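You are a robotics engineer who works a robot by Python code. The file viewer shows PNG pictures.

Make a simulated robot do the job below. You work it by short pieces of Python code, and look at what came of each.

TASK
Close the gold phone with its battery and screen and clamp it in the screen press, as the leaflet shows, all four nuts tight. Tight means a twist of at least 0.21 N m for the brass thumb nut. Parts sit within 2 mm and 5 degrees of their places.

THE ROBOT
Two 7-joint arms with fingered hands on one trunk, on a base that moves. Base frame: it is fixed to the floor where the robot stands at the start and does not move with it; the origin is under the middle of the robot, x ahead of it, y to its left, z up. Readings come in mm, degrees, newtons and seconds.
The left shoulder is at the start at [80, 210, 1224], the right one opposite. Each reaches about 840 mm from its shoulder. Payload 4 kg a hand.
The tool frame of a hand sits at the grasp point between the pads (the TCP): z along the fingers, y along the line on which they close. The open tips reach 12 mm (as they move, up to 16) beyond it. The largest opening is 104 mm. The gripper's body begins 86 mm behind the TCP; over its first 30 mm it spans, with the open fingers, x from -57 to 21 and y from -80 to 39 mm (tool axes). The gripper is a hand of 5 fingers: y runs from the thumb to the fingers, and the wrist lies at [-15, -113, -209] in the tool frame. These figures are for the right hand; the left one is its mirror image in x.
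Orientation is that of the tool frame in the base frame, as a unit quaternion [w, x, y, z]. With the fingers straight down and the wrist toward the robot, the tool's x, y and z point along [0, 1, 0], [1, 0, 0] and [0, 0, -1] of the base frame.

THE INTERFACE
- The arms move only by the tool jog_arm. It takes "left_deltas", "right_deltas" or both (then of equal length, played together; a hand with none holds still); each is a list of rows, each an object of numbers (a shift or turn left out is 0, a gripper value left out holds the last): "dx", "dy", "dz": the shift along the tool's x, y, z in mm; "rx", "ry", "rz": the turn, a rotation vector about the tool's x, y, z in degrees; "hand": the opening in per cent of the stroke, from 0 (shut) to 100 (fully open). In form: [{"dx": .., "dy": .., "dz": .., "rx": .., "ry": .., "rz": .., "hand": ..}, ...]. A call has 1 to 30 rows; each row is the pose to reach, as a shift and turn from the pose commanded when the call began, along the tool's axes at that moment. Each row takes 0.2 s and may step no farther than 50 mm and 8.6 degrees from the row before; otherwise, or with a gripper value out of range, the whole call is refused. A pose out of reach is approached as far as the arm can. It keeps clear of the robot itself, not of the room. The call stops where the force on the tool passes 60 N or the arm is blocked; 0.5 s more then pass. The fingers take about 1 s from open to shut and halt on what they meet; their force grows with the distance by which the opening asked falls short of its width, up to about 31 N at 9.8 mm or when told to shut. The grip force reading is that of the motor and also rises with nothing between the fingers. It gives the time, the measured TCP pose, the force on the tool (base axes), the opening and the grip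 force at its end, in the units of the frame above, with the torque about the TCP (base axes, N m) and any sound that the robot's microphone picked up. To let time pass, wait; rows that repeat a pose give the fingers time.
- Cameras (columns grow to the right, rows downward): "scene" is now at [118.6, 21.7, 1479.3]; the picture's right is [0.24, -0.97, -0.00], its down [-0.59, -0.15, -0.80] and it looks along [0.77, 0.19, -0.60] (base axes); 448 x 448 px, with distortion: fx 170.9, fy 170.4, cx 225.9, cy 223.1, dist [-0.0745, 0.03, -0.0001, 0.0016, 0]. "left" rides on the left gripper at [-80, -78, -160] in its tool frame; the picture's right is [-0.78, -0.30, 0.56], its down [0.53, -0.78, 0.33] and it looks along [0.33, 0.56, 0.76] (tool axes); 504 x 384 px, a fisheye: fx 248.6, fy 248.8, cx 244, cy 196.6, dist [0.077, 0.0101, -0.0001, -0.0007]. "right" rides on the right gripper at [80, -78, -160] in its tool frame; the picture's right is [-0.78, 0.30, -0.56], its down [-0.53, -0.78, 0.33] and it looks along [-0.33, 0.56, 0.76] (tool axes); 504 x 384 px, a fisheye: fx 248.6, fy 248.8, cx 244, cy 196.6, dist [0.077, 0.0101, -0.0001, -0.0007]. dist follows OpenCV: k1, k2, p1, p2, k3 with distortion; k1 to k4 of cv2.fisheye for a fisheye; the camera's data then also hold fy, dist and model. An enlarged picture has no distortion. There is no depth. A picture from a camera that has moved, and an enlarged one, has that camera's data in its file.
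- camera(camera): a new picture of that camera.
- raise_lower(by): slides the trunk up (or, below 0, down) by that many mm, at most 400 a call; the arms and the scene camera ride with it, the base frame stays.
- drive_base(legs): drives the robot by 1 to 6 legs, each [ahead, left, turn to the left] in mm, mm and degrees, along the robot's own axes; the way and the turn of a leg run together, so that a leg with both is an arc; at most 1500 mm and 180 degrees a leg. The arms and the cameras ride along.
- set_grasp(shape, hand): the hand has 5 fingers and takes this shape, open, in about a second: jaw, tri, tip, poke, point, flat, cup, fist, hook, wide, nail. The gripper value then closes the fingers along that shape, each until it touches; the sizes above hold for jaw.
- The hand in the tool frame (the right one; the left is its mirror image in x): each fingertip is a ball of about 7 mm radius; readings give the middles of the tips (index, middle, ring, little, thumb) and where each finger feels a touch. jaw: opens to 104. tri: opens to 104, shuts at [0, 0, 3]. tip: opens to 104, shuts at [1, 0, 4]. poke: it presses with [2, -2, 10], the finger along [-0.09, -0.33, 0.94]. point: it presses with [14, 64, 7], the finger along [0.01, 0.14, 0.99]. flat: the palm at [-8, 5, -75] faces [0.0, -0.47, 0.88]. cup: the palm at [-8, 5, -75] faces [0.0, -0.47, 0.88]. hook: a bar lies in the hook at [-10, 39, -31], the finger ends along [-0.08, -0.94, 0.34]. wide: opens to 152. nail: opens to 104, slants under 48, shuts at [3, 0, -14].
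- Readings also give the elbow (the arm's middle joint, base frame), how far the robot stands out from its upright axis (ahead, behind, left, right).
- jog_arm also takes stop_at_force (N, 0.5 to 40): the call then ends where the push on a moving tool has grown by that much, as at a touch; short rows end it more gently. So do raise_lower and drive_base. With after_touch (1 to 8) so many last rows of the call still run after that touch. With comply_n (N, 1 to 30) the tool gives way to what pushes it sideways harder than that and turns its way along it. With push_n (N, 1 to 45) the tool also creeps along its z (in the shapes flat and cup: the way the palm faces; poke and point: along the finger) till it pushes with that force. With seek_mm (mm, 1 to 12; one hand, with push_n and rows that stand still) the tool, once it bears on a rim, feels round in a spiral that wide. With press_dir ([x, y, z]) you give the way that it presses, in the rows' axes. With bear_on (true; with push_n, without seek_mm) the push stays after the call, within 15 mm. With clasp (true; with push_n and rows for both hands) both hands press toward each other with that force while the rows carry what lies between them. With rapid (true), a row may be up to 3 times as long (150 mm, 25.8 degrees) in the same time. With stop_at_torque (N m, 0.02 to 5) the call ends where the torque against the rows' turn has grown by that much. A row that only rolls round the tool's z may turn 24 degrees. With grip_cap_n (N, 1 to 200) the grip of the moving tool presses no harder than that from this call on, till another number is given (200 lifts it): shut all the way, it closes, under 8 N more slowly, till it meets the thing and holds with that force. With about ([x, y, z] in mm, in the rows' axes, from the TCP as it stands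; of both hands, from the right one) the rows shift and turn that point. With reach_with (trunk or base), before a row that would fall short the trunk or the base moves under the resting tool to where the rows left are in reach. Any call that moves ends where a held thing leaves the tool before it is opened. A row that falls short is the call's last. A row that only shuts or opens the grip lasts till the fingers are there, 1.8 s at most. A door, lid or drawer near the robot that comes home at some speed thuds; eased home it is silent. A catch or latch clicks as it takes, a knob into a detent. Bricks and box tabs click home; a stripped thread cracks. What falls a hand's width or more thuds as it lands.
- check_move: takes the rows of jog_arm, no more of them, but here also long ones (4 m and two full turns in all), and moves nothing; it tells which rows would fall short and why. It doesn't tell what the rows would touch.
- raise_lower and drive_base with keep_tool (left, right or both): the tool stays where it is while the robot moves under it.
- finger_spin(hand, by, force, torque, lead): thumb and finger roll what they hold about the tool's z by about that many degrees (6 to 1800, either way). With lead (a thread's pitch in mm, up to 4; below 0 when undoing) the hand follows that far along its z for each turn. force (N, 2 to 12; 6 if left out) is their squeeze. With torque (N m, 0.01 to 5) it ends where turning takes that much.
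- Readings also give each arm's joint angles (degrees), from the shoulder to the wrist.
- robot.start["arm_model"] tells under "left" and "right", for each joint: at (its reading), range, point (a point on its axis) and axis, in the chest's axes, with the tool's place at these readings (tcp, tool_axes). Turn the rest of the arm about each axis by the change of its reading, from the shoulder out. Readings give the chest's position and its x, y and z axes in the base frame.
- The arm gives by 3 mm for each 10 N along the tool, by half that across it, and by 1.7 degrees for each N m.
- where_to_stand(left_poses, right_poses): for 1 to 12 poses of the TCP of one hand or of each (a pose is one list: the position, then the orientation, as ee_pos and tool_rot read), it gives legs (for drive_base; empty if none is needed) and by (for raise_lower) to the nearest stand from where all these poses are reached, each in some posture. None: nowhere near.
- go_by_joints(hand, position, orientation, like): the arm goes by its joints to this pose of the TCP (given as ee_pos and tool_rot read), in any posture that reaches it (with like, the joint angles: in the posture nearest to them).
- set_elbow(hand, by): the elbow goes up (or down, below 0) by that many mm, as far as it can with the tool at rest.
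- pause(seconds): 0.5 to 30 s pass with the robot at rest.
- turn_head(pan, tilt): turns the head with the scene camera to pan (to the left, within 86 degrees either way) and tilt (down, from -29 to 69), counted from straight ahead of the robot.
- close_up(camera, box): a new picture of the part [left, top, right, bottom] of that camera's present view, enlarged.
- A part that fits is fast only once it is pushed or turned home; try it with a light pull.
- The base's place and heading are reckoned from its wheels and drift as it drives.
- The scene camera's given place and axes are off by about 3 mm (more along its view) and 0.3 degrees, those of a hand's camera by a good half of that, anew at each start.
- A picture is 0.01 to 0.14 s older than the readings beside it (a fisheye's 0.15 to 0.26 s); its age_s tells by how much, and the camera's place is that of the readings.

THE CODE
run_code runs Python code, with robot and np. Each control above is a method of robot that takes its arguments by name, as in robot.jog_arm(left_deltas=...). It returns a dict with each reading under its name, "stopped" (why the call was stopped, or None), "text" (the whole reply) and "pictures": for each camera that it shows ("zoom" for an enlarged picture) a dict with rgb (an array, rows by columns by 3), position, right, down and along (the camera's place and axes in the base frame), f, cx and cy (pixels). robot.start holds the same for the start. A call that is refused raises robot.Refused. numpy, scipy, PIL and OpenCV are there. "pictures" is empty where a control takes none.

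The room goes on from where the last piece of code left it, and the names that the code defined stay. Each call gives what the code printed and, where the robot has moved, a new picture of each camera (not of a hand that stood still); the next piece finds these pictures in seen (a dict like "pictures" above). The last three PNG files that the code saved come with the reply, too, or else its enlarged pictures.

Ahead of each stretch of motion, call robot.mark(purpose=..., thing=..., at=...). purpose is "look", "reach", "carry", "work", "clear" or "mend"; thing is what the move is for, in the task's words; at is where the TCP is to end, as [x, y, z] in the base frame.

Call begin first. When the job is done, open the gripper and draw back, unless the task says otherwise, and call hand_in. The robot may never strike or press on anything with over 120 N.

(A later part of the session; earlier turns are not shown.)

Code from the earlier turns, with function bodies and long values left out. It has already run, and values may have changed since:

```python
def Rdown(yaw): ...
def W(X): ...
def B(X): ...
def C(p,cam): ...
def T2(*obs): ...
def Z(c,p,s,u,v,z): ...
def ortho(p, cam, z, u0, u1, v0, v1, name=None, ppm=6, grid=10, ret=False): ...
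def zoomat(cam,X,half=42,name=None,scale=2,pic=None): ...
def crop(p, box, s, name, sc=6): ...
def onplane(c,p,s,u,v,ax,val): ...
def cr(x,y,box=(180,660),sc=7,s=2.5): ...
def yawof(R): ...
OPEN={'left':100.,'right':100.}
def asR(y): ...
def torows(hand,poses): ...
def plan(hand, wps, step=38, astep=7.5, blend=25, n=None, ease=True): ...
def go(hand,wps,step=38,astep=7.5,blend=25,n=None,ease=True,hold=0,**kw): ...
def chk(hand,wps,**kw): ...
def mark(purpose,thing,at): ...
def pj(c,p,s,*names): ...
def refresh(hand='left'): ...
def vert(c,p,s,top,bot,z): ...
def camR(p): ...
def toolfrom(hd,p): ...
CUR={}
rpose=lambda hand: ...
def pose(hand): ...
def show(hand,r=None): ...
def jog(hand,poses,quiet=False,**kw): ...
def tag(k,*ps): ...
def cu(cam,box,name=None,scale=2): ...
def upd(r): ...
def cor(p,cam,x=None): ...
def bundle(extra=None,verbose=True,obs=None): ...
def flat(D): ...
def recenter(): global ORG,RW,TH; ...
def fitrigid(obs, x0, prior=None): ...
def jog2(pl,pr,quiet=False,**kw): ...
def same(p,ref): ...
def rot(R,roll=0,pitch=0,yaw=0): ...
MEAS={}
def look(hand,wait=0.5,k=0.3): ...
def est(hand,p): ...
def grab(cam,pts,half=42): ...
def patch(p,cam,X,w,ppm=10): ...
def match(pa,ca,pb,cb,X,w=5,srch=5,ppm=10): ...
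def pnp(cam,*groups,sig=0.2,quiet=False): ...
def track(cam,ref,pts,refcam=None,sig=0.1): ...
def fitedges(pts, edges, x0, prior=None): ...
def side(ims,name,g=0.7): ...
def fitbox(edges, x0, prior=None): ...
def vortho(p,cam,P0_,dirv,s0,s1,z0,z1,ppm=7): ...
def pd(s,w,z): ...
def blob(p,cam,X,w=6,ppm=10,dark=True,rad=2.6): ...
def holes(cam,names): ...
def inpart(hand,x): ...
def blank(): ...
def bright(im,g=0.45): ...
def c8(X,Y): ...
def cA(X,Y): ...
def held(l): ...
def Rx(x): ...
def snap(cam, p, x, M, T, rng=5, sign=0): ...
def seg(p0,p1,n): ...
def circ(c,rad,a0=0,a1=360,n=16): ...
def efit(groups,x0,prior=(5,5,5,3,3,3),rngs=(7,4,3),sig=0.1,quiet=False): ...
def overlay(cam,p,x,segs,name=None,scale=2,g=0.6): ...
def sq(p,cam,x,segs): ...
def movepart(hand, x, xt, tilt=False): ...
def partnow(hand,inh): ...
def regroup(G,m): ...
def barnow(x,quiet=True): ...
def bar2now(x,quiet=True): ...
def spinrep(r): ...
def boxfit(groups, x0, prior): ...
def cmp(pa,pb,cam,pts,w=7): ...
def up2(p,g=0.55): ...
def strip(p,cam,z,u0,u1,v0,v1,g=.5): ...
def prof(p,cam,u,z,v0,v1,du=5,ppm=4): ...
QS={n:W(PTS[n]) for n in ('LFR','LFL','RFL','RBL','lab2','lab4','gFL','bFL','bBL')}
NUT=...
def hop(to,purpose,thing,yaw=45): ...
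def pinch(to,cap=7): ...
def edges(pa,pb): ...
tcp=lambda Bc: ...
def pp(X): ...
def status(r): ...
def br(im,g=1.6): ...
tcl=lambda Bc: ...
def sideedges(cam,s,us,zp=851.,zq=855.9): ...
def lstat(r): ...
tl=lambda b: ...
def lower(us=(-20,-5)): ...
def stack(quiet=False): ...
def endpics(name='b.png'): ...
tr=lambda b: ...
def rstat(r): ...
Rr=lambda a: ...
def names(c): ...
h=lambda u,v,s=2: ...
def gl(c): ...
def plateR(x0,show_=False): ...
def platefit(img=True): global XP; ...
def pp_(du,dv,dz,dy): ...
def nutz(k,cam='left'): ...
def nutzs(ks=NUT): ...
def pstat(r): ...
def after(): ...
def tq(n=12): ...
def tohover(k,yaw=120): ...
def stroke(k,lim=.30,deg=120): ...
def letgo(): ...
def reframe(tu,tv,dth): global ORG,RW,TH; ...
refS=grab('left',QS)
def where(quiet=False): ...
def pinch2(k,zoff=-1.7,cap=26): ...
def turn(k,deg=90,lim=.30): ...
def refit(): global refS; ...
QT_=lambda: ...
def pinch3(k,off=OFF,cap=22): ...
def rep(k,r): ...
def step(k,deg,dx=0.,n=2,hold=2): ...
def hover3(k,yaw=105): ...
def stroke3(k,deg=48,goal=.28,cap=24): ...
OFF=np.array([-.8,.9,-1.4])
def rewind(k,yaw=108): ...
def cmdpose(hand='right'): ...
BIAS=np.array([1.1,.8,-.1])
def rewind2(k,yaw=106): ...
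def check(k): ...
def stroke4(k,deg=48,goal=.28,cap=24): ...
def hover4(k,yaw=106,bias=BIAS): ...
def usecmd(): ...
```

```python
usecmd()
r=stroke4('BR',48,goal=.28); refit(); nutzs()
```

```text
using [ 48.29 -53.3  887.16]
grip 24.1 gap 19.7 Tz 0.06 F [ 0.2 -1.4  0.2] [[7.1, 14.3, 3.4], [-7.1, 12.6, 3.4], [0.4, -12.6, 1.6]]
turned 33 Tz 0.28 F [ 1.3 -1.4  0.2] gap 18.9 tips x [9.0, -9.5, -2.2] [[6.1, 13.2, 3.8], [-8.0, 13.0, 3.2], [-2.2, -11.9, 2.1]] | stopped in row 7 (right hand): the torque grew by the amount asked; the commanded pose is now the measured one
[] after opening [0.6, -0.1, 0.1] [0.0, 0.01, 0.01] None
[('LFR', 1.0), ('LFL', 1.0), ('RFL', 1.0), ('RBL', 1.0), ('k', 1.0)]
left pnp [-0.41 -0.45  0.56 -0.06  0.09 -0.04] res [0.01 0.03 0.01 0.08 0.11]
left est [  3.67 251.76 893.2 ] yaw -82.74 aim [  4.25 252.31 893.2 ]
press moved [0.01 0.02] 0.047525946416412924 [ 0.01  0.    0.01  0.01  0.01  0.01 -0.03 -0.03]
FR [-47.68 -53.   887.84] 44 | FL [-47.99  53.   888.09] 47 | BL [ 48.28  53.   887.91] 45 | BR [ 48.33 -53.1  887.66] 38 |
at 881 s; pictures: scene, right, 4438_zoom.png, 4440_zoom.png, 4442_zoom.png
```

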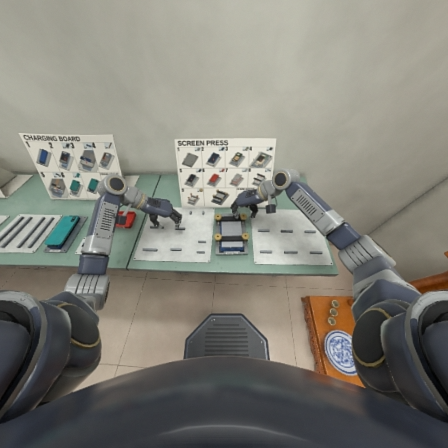

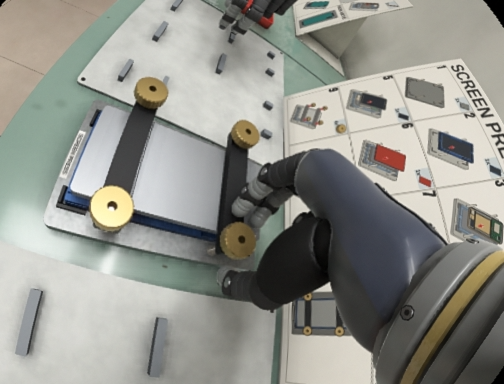

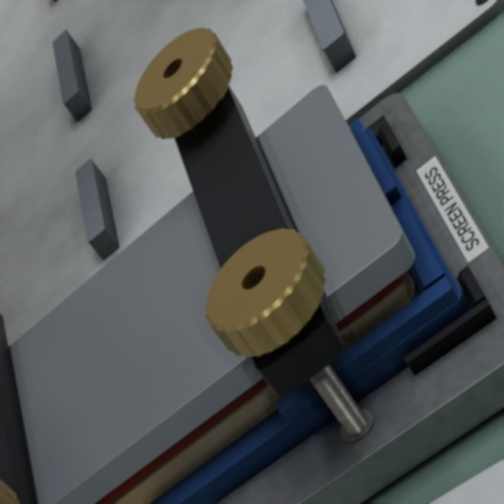

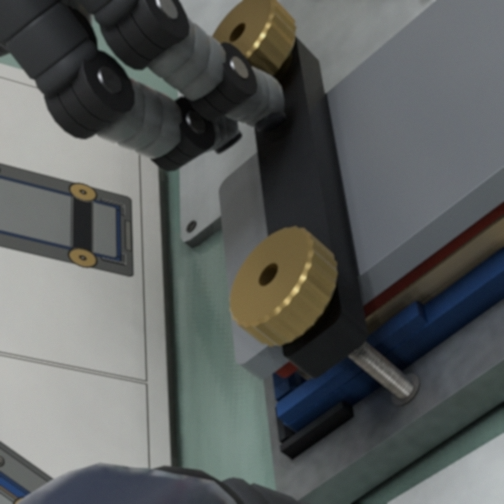

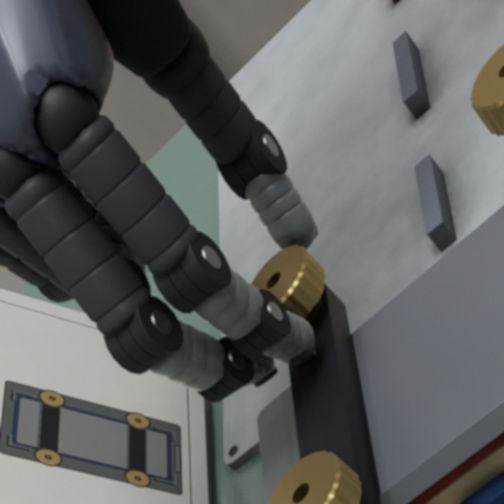

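```python
from PIL import Image
import cv2
new=grab('left',{'bBL':QS['bBL'],'gFL':QS['gFL']})
a=refS['bBL']; b=new['bBL']
for nm,X in (('hole',NUT['BL']),('stud base',QS['bBL']),('bar end',[48,58,868])):
    try: print(nm,match(a,'left',b,'left',np.array(X,float)))
    except Exception as e: print(nm,e)
A=a['rgb'];Bm=b['rgb']
Image.fromarray(np.hstack([A[190:400,190:400],Bm[190:400,190:400]])).resize((1260,630),Image.LANCZOS).save('cmp.png')
```

```text
hole (array([-0.18,  0.16,  0.  ]), 0.9907199144363403)
stud base (array([0.16, 0.3 , 0.  ]), 0.7696670293807983)
bar end (array([-0.37,  0.13,  0.  ]), 0.9889727830886841)
at 881 s; pictures: cmp.png
```

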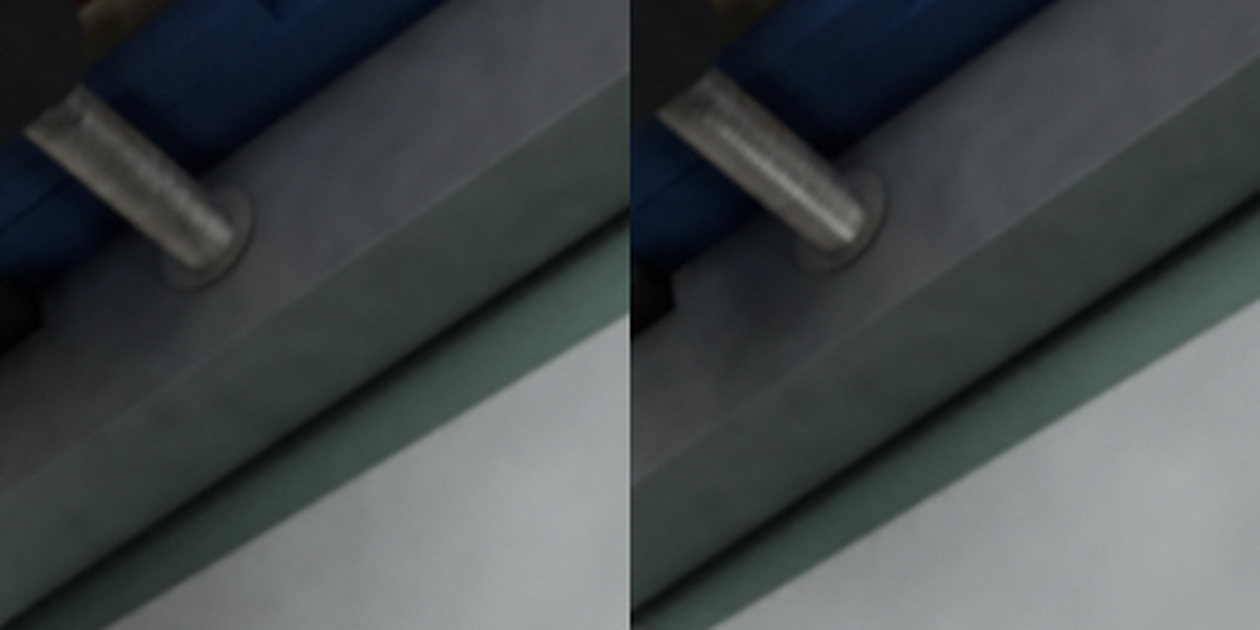

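```python
mark('work','near-right brass thumb nut',NUT['FR']+[0,0,-1.4])
nt=hover4('FR',bias=np.array([1.1,.2,-.3]))
if np.abs(nt-OFF)[:2].max()<2.5:
    usecmd(); r=stroke4('FR',48,goal=.28); refit(); nutzs()
```

```text
right read [-47.89 -55.92 885.6 ] yaw 106.94 [ 0.23 -0.02] gap 41.4 grip 0.1 F [1.03 0.26 0.2 ] T [-0.03 -0.03 -0.05] t 883.5
   right_mean force: [-0.15, -0.41, -0.08]
   right_fingertips: [[9.3, 26.6, 4.0], [-8.1, 27.0, 2.4], [-24.8, -7.9, -54.7], [-36.4, -8.2, -62.0], [-0.6, -27.7, 3.0]]
right pnp [-0.38  0.55 -1.1   0.01 -0.1  -0.05] res [0.32 0.55 0.14 0.1  0.08]
[('FR', 36), ('BR', 50), ('LFR', 145), ('RFL', 67), ('LFL', 76)]
right est [-48.73 -55.65 886.02] yaw 106.95 aim [-48.57 -54.09 887.05]
nut in tool [-1.43  2.33 -1.94] | cmd [-47.49 -55.26 885.92] 106.3 read [-47.89 -55.92 885.6 ] 106.9
using [-48.41 -55.12 886.27]
grip 23.4 gap 19.6 Tz -0.07 F [ 0.5  0.6 -0.4] [[6.3, 14.4, 3.9], [-7.1, 14.6, 4.0], [0.0, -10.1, 3.1]]
turned 25 Tz 0.17 F [ 8.1 -0.3  0.2] gap 18.1 tips x [7.5, -9.8, 7.0] [[5.1, 10.2, 2.8], [-10.1, 15.0, 3.9], [5.5, -6.9, 0.9]] | stopped in row 5 (right hand): the torque grew by the amount asked; the commanded pose is now the measured one
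[] after opening [-0.3, -0.6, -0.1] [0.0, 0.0, 0.01] None
[('LFR', 1.0), ('LFL', 1.0), ('RFL', 1.0), ('RBL', 1.0), ('k', 1.0)]
left pnp [-0.03 -0.77 -0.09 -0.09  0.03  0.02] res [0.02 0.01 0.08 0.04 0.11]
left est [  3.22 251.82 893.58] yaw -82.73 aim [  4.74 251.05 893.9 ]
press moved [-0.03 -0.07] -0.003965021585622203 [-0.02 -0.04  0.01 -0.01  0.02  0.02 -0.01  0.03]
FR [-46.35 -53.   887.75] 19 | FL [-47.99  53.   888.09] 43 | BL [ 48.02  53.   888.09] 49 | BR [ 48.5  -53.1  887.71] 42 |
at 889 s; pictures: scene, right, 4511_zoom.png, 4513_zoom.png, 4515_zoom.png
```

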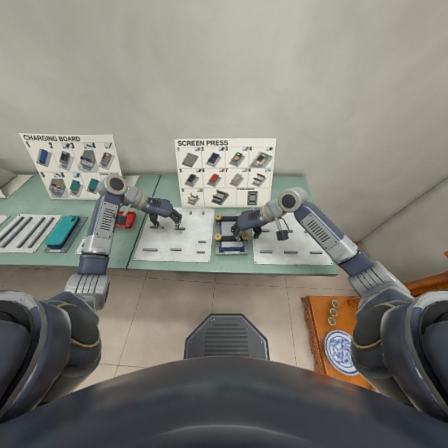

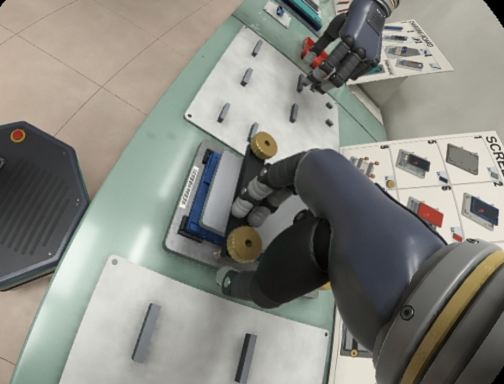

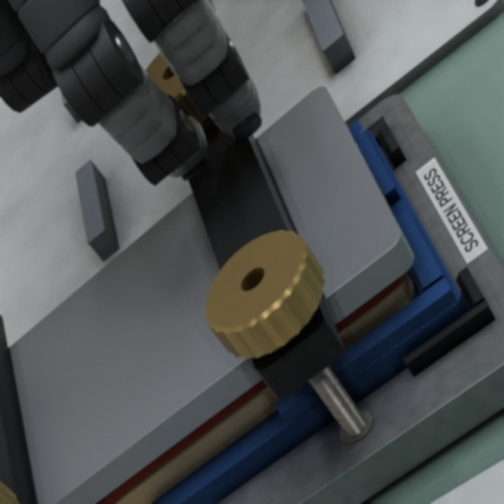

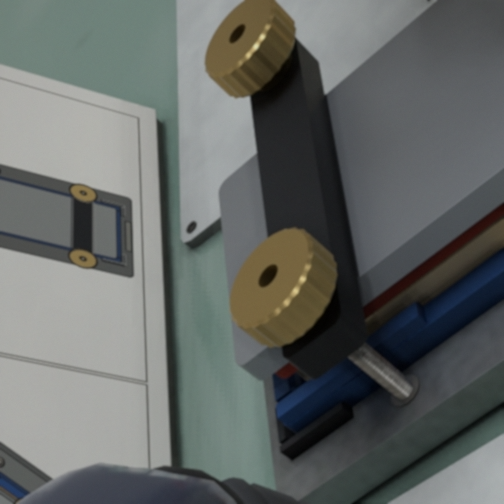

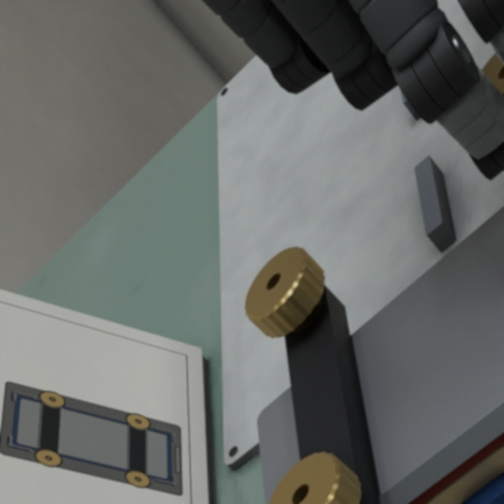

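```python
out=sideedges('left',1,(-69,-24,10)); print(out)
```

```text
(array([[-69.39,  40.45, -69.  ,  36.35],
       [-25.48,  40.64, -24.  ,  37.35],
       [  7.69,  40.74,  10.  ,  37.85]]), [{'position': array([ 586.2,  434.1, 1053.1]), 'right': array([-0.81, -0.19, -0.56]), 'down': array([ 0.01,  0.94, -0.34]), 'along': array([ 0.59, -0.27, -0.76]), 'f': 1167.2, 'cx': 61.2, 'cy': 887.2, 'age_s': 0.197, 'rgb': array([[[ 16,  17,  15],
        [ 16,  17,  15],
        [ 16,  17,  16],
        ...,
        [111, 135, 130],
        [111, 135, 130],
        [111, 135, 129]],

       [[ 17,  17,  16],
        [ 17,  17,  16],
        [ 15,  16,  15],
        ...,
        [112, 136, 130],
        [112, 135, 129],
        [112, 136, 130]],

       [[ 16,  17,  16],
        [ 17,  17,  17],
        [ 16,  17,  16],
        ...,
        [112, 135, 130],
        [112, 136, 129],
        [112, 136, 129]],

       ...,

       [[ 19,  35,  57],
        [ 20,  35,  57],
        [ 18,  32,  54],
        ...,
        [161, 166, 167],
        [162, 167, 168],
        [162, 168, 169]],

       [[ 18,  34,  57],
        [ 19,  34,  57],
        [ 19,  32,  56],
        ...,
        [161, 166, 168],
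        [161, 167, 168],
        [163, 169, 170]],

       [[ 19,  35,  58],
        [ 20,  35,  60],
        [ 20,  33,  58],
        ...,
        [160, 166, 168],
        [161, 166, 168],
        [161, 167, 168]]], shape=(504, 504, 3), dtype=uint8), 'shot': 257}, {'position': array([ 586.2,  434.1, 1053.1]), 'right': array([-0.81, -0.19, -0.56]), 'down': array([ 0.01,  0.94, -0.34]), 'along': array([ 0.59, -0.27, -0.76]), 'f': 1270.4, 'cx': 217.4, 'cy': 823.3, 'age_s': 0.197, 'rgb': array([[[160, 164, 164],
        [160, 164, 165],
        [161, 165, 166],
        ...,
        [103, 123, 117],
        [104, 125, 117],
        [106, 126, 119]],

       [[160, 165, 164],
        [161, 165, 165],
        [161, 164, 165],
        ...,
        [102, 122, 115],
        [103, 124, 117],
        [103, 125, 118]],

       [[160, 164, 164],
        [161, 165, 165],
        [161, 165, 165],
        ...,
        [102, 123, 116],
        [102, 123, 116],
        [103, 125, 118]],

       ...,

       [[ 21,  37,  63],
        [ 22,  37,  62],
        [ 21,  36,  61],
        ...,
        [168, 174, 176],
        [169, 175, 177],
        [171, 178, 178]],

       [[ 21,  37,  63],
        [ 22,  37,  62],
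        [ 21,  36,  61],
        ...,
        [168, 173, 175],
        [169, 175, 176],
        [171, 177, 179]],

       [[ 22,  38,  64],
        [ 22,  37,  62],
        [ 22,  37,  62],
        ...,
        [168, 174, 175],
        [170, 176, 178],
        [172, 177, 180]]], shape=(504, 504, 3), dtype=uint8), 'shot': 257}, {'position': array([ 586.2,  434.1, 1053.1]), 'right': array([-0.81, -0.19, -0.56]), 'down': array([ 0.01,  0.94, -0.34]), 'along': array([ 0.59, -0.27, -0.76]), 'f': 1310.6, 'cx': 333.2, 'cy': 757.4, 'age_s': 0.197, 'rgb': array([[[155, 160, 159],
        [154, 159, 158],
        [155, 160, 159],
        ...,
        [ 97, 101, 106],
        [ 95, 100, 104],
        [ 97, 100, 105]],

       [[154, 159, 158],
        [153, 159, 159],
        [154, 160, 159],
        ...,
        [ 96, 101, 106],
        [ 97, 102, 107],
        [ 97, 101, 107]],

       [[155, 161, 160],
        [153, 159, 159],
        [153, 159, 159],
        ...,
        [ 96, 101, 106],
        [ 96, 102, 106],
        [ 97, 102, 107]],

       ...,

       [[109, 127, 121],
        [109, 127, 120],
        [108, 126, 119],
        ...,
        [160, 164, 165],
        [160, 164, 165],
        [161, 165, 166]],

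       [[107, 126, 119],
        [109, 127, 120],
        [106, 124, 118],
        ...,
        [159, 162, 164],
        [159, 163, 165],
        [158, 163, 164]],

       [[109, 126, 119],
        [107, 124, 118],
        [107, 124, 118],
        ...,
        [160, 163, 166],
        [158, 162, 165],
        [158, 164, 166]]], shape=(504, 504, 3), dtype=uint8), 'shot': 257}])
at 889 s; pictures: 4518_zoom.png, 4520_zoom.png, 4522_zoom.png
```

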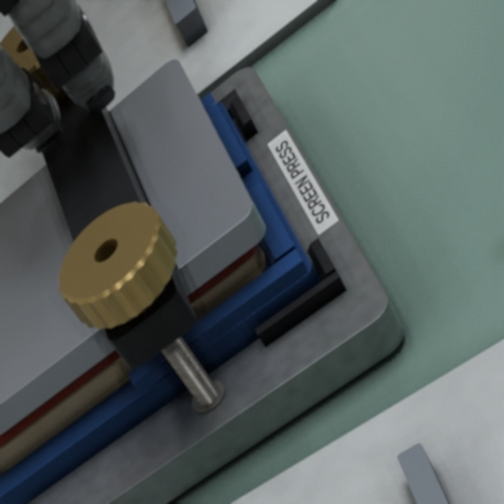

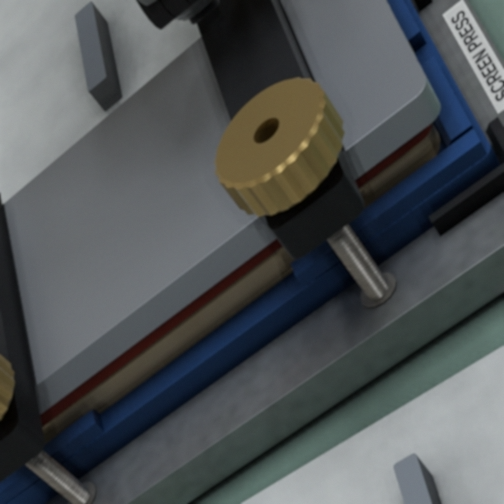

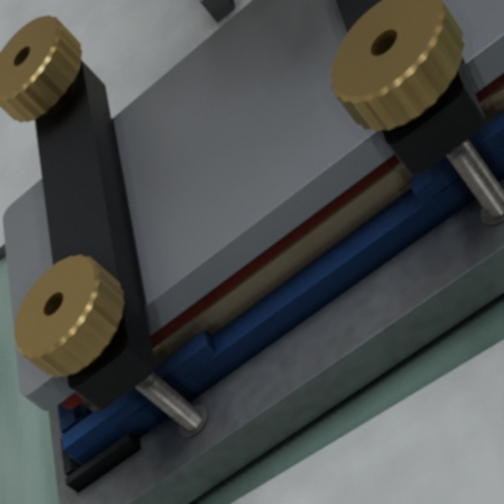

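```python
Pc,Rc=cmdpose(); Rr=rpose('right')[1]; P=Pc-BIAS; R=rot(Rr,yaw=yawof(Rc)-yawof(Rr)); CUR['right']=(P,R); CUR.pop('left',None)
PL,RL=pose('left')
endR=np.array([-110,-175,990.]); endL=np.array([-70,265,990.])
pr=plan('right',[(np.r_[P[:2],925],R,42),(endR,Rdown(62),100)],30,7.5,18,None,True)
pl=plan('left',[(endL,rot(RL,yaw=10),100)],30,7.5,18,len(pr),True)
rr,rl=torows('right',pr),torows('left',pl); print(len(rr),len(rl)); print(rr[:3])
c=robot.check_move(right_deltas=rr,left_deltas=rl); print(c['text'][:300])
if len(rr)==len(rl) and 'every row is in reach' in c['text']:
    mark('clear','screen press',endR)
    r=upd(robot.jog_arm(right_deltas=rr,left_deltas=rl,grip_cap_n=200)); CUR.clear(); OPEN['right']=OPEN['left']=100
    show('right',r); show('left',r); print(r['stopped'],[l for l in r['text'].split('\n') if 'sound' in l or 'heard' in l])
```

```text
8 8
[{'dx': 0.073, 'dy': 0.069, 'dz': -13.991, 'rx': 0.0, 'ry': 0.0, 'rz': 0.0, 'hand': 39.41}, {'dx': 1.837, 'dy': -4.654, 'dz': -38.783, 'rx': 0.009, 'ry': -0.013, 'rz': 0.784, 'hand': 43.86}, {'dx': 8.965, 'dy': -25.501, 'dz': -52.995, 'rx': 0.046, 'ry': -0.07, 'rz': 4.168, 'hand': 53.75}]
every row is in reach
left fingertips at the last pose, as now bent (base frame): [[640.0, 363.0, 985.0], [653.0, 376.0, 985.0], [636.0, 416.0, 1044.0], [644.0, 424.0, 1051.0], [601.0, 417.0, 986.0]]
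right fingertips at the last pose, as now bent (base frame): [[780.0, 11.0, 987.0], [798.0, 10.0, 98
right read [-108.44 -171.42  990.6 ] yaw 61.51 [ 0.3  -0.16] gap 98.2 grip 0.0 F [ 0.45 -0.    0.6 ] T [0.   0.01 0.05] t 891.3
   right_fingertips: [[8.7, 57.2, 3.1], [-8.5, 58.8, 4.0], [-25.2, -7.2, -56.4], [-35.9, -8.0, -61.8], [-0.2, -58.9, 1.9]]
left read [-71.   266.08 989.8 ] yaw -72.81 [0.13 0.22] gap 102.8 grip 0.0 F [-0.32 -0.4   0.2 ] T [-0.01  0.    0.03] t 891.3
   left_fingertips: [[-8.7, 57.4, 3.5], [9.4, 59.2, 3.7], [25.0, -7.1, -55.3], [36.4, -7.4, -62.0], [0.6, -59.2, 2.5]]
None []
at 891 s; pictures: scene, right, left
```

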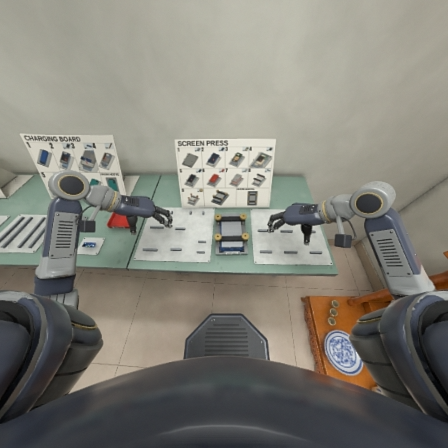

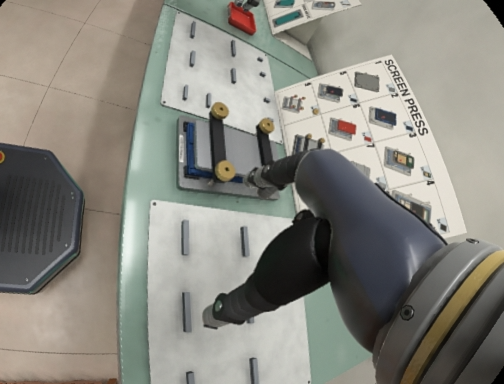

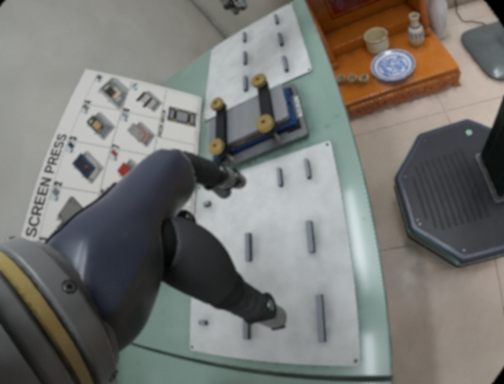

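```python
a=robot.close_up(camera='right',box=[168,90,292,214])['pictures']['zoom']['rgb']
b=robot.close_up(camera='left',box=[198,62,318,182])['pictures']['zoom']['rgb']
c_=robot.close_up(camera='scene',box=[196,198,268,270])['pictures']['zoom']['rgb']
d=robot.close_up(camera='scene',box=[172,122,282,222])['pictures']['zoom']['rgb']
Image.fromarray(np.hstack([a,b])).save('fin1.png')
hh=min(c_.shape[0],d.shape[0]); Image.fromarray(np.hstack([c_[:hh],d[:hh]])).save('fin2.png')
```

```text
at 891 s; pictures: fin1.png, fin2.png
```

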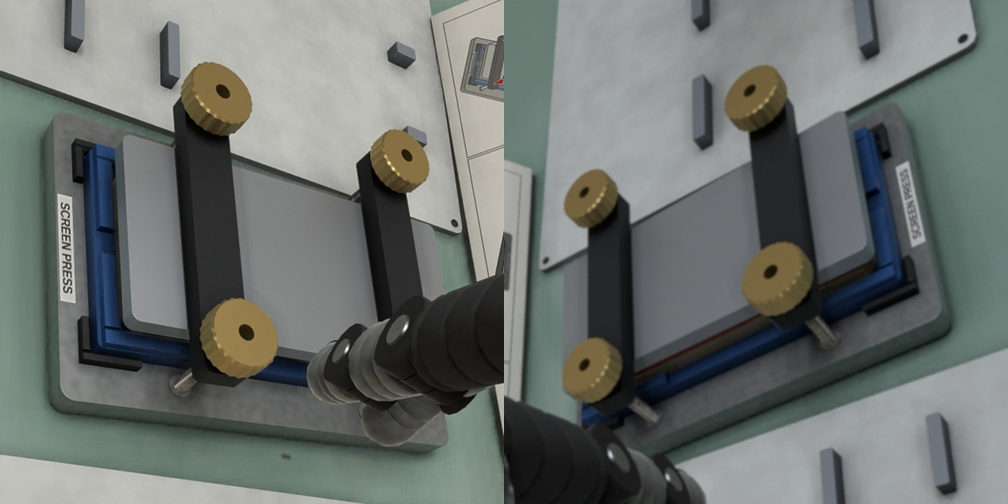

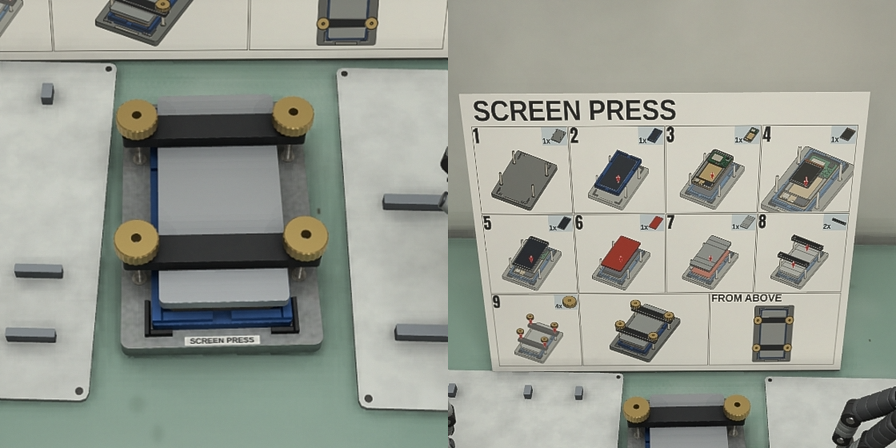

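Request:
hand_in()

```text
Handed in.
```

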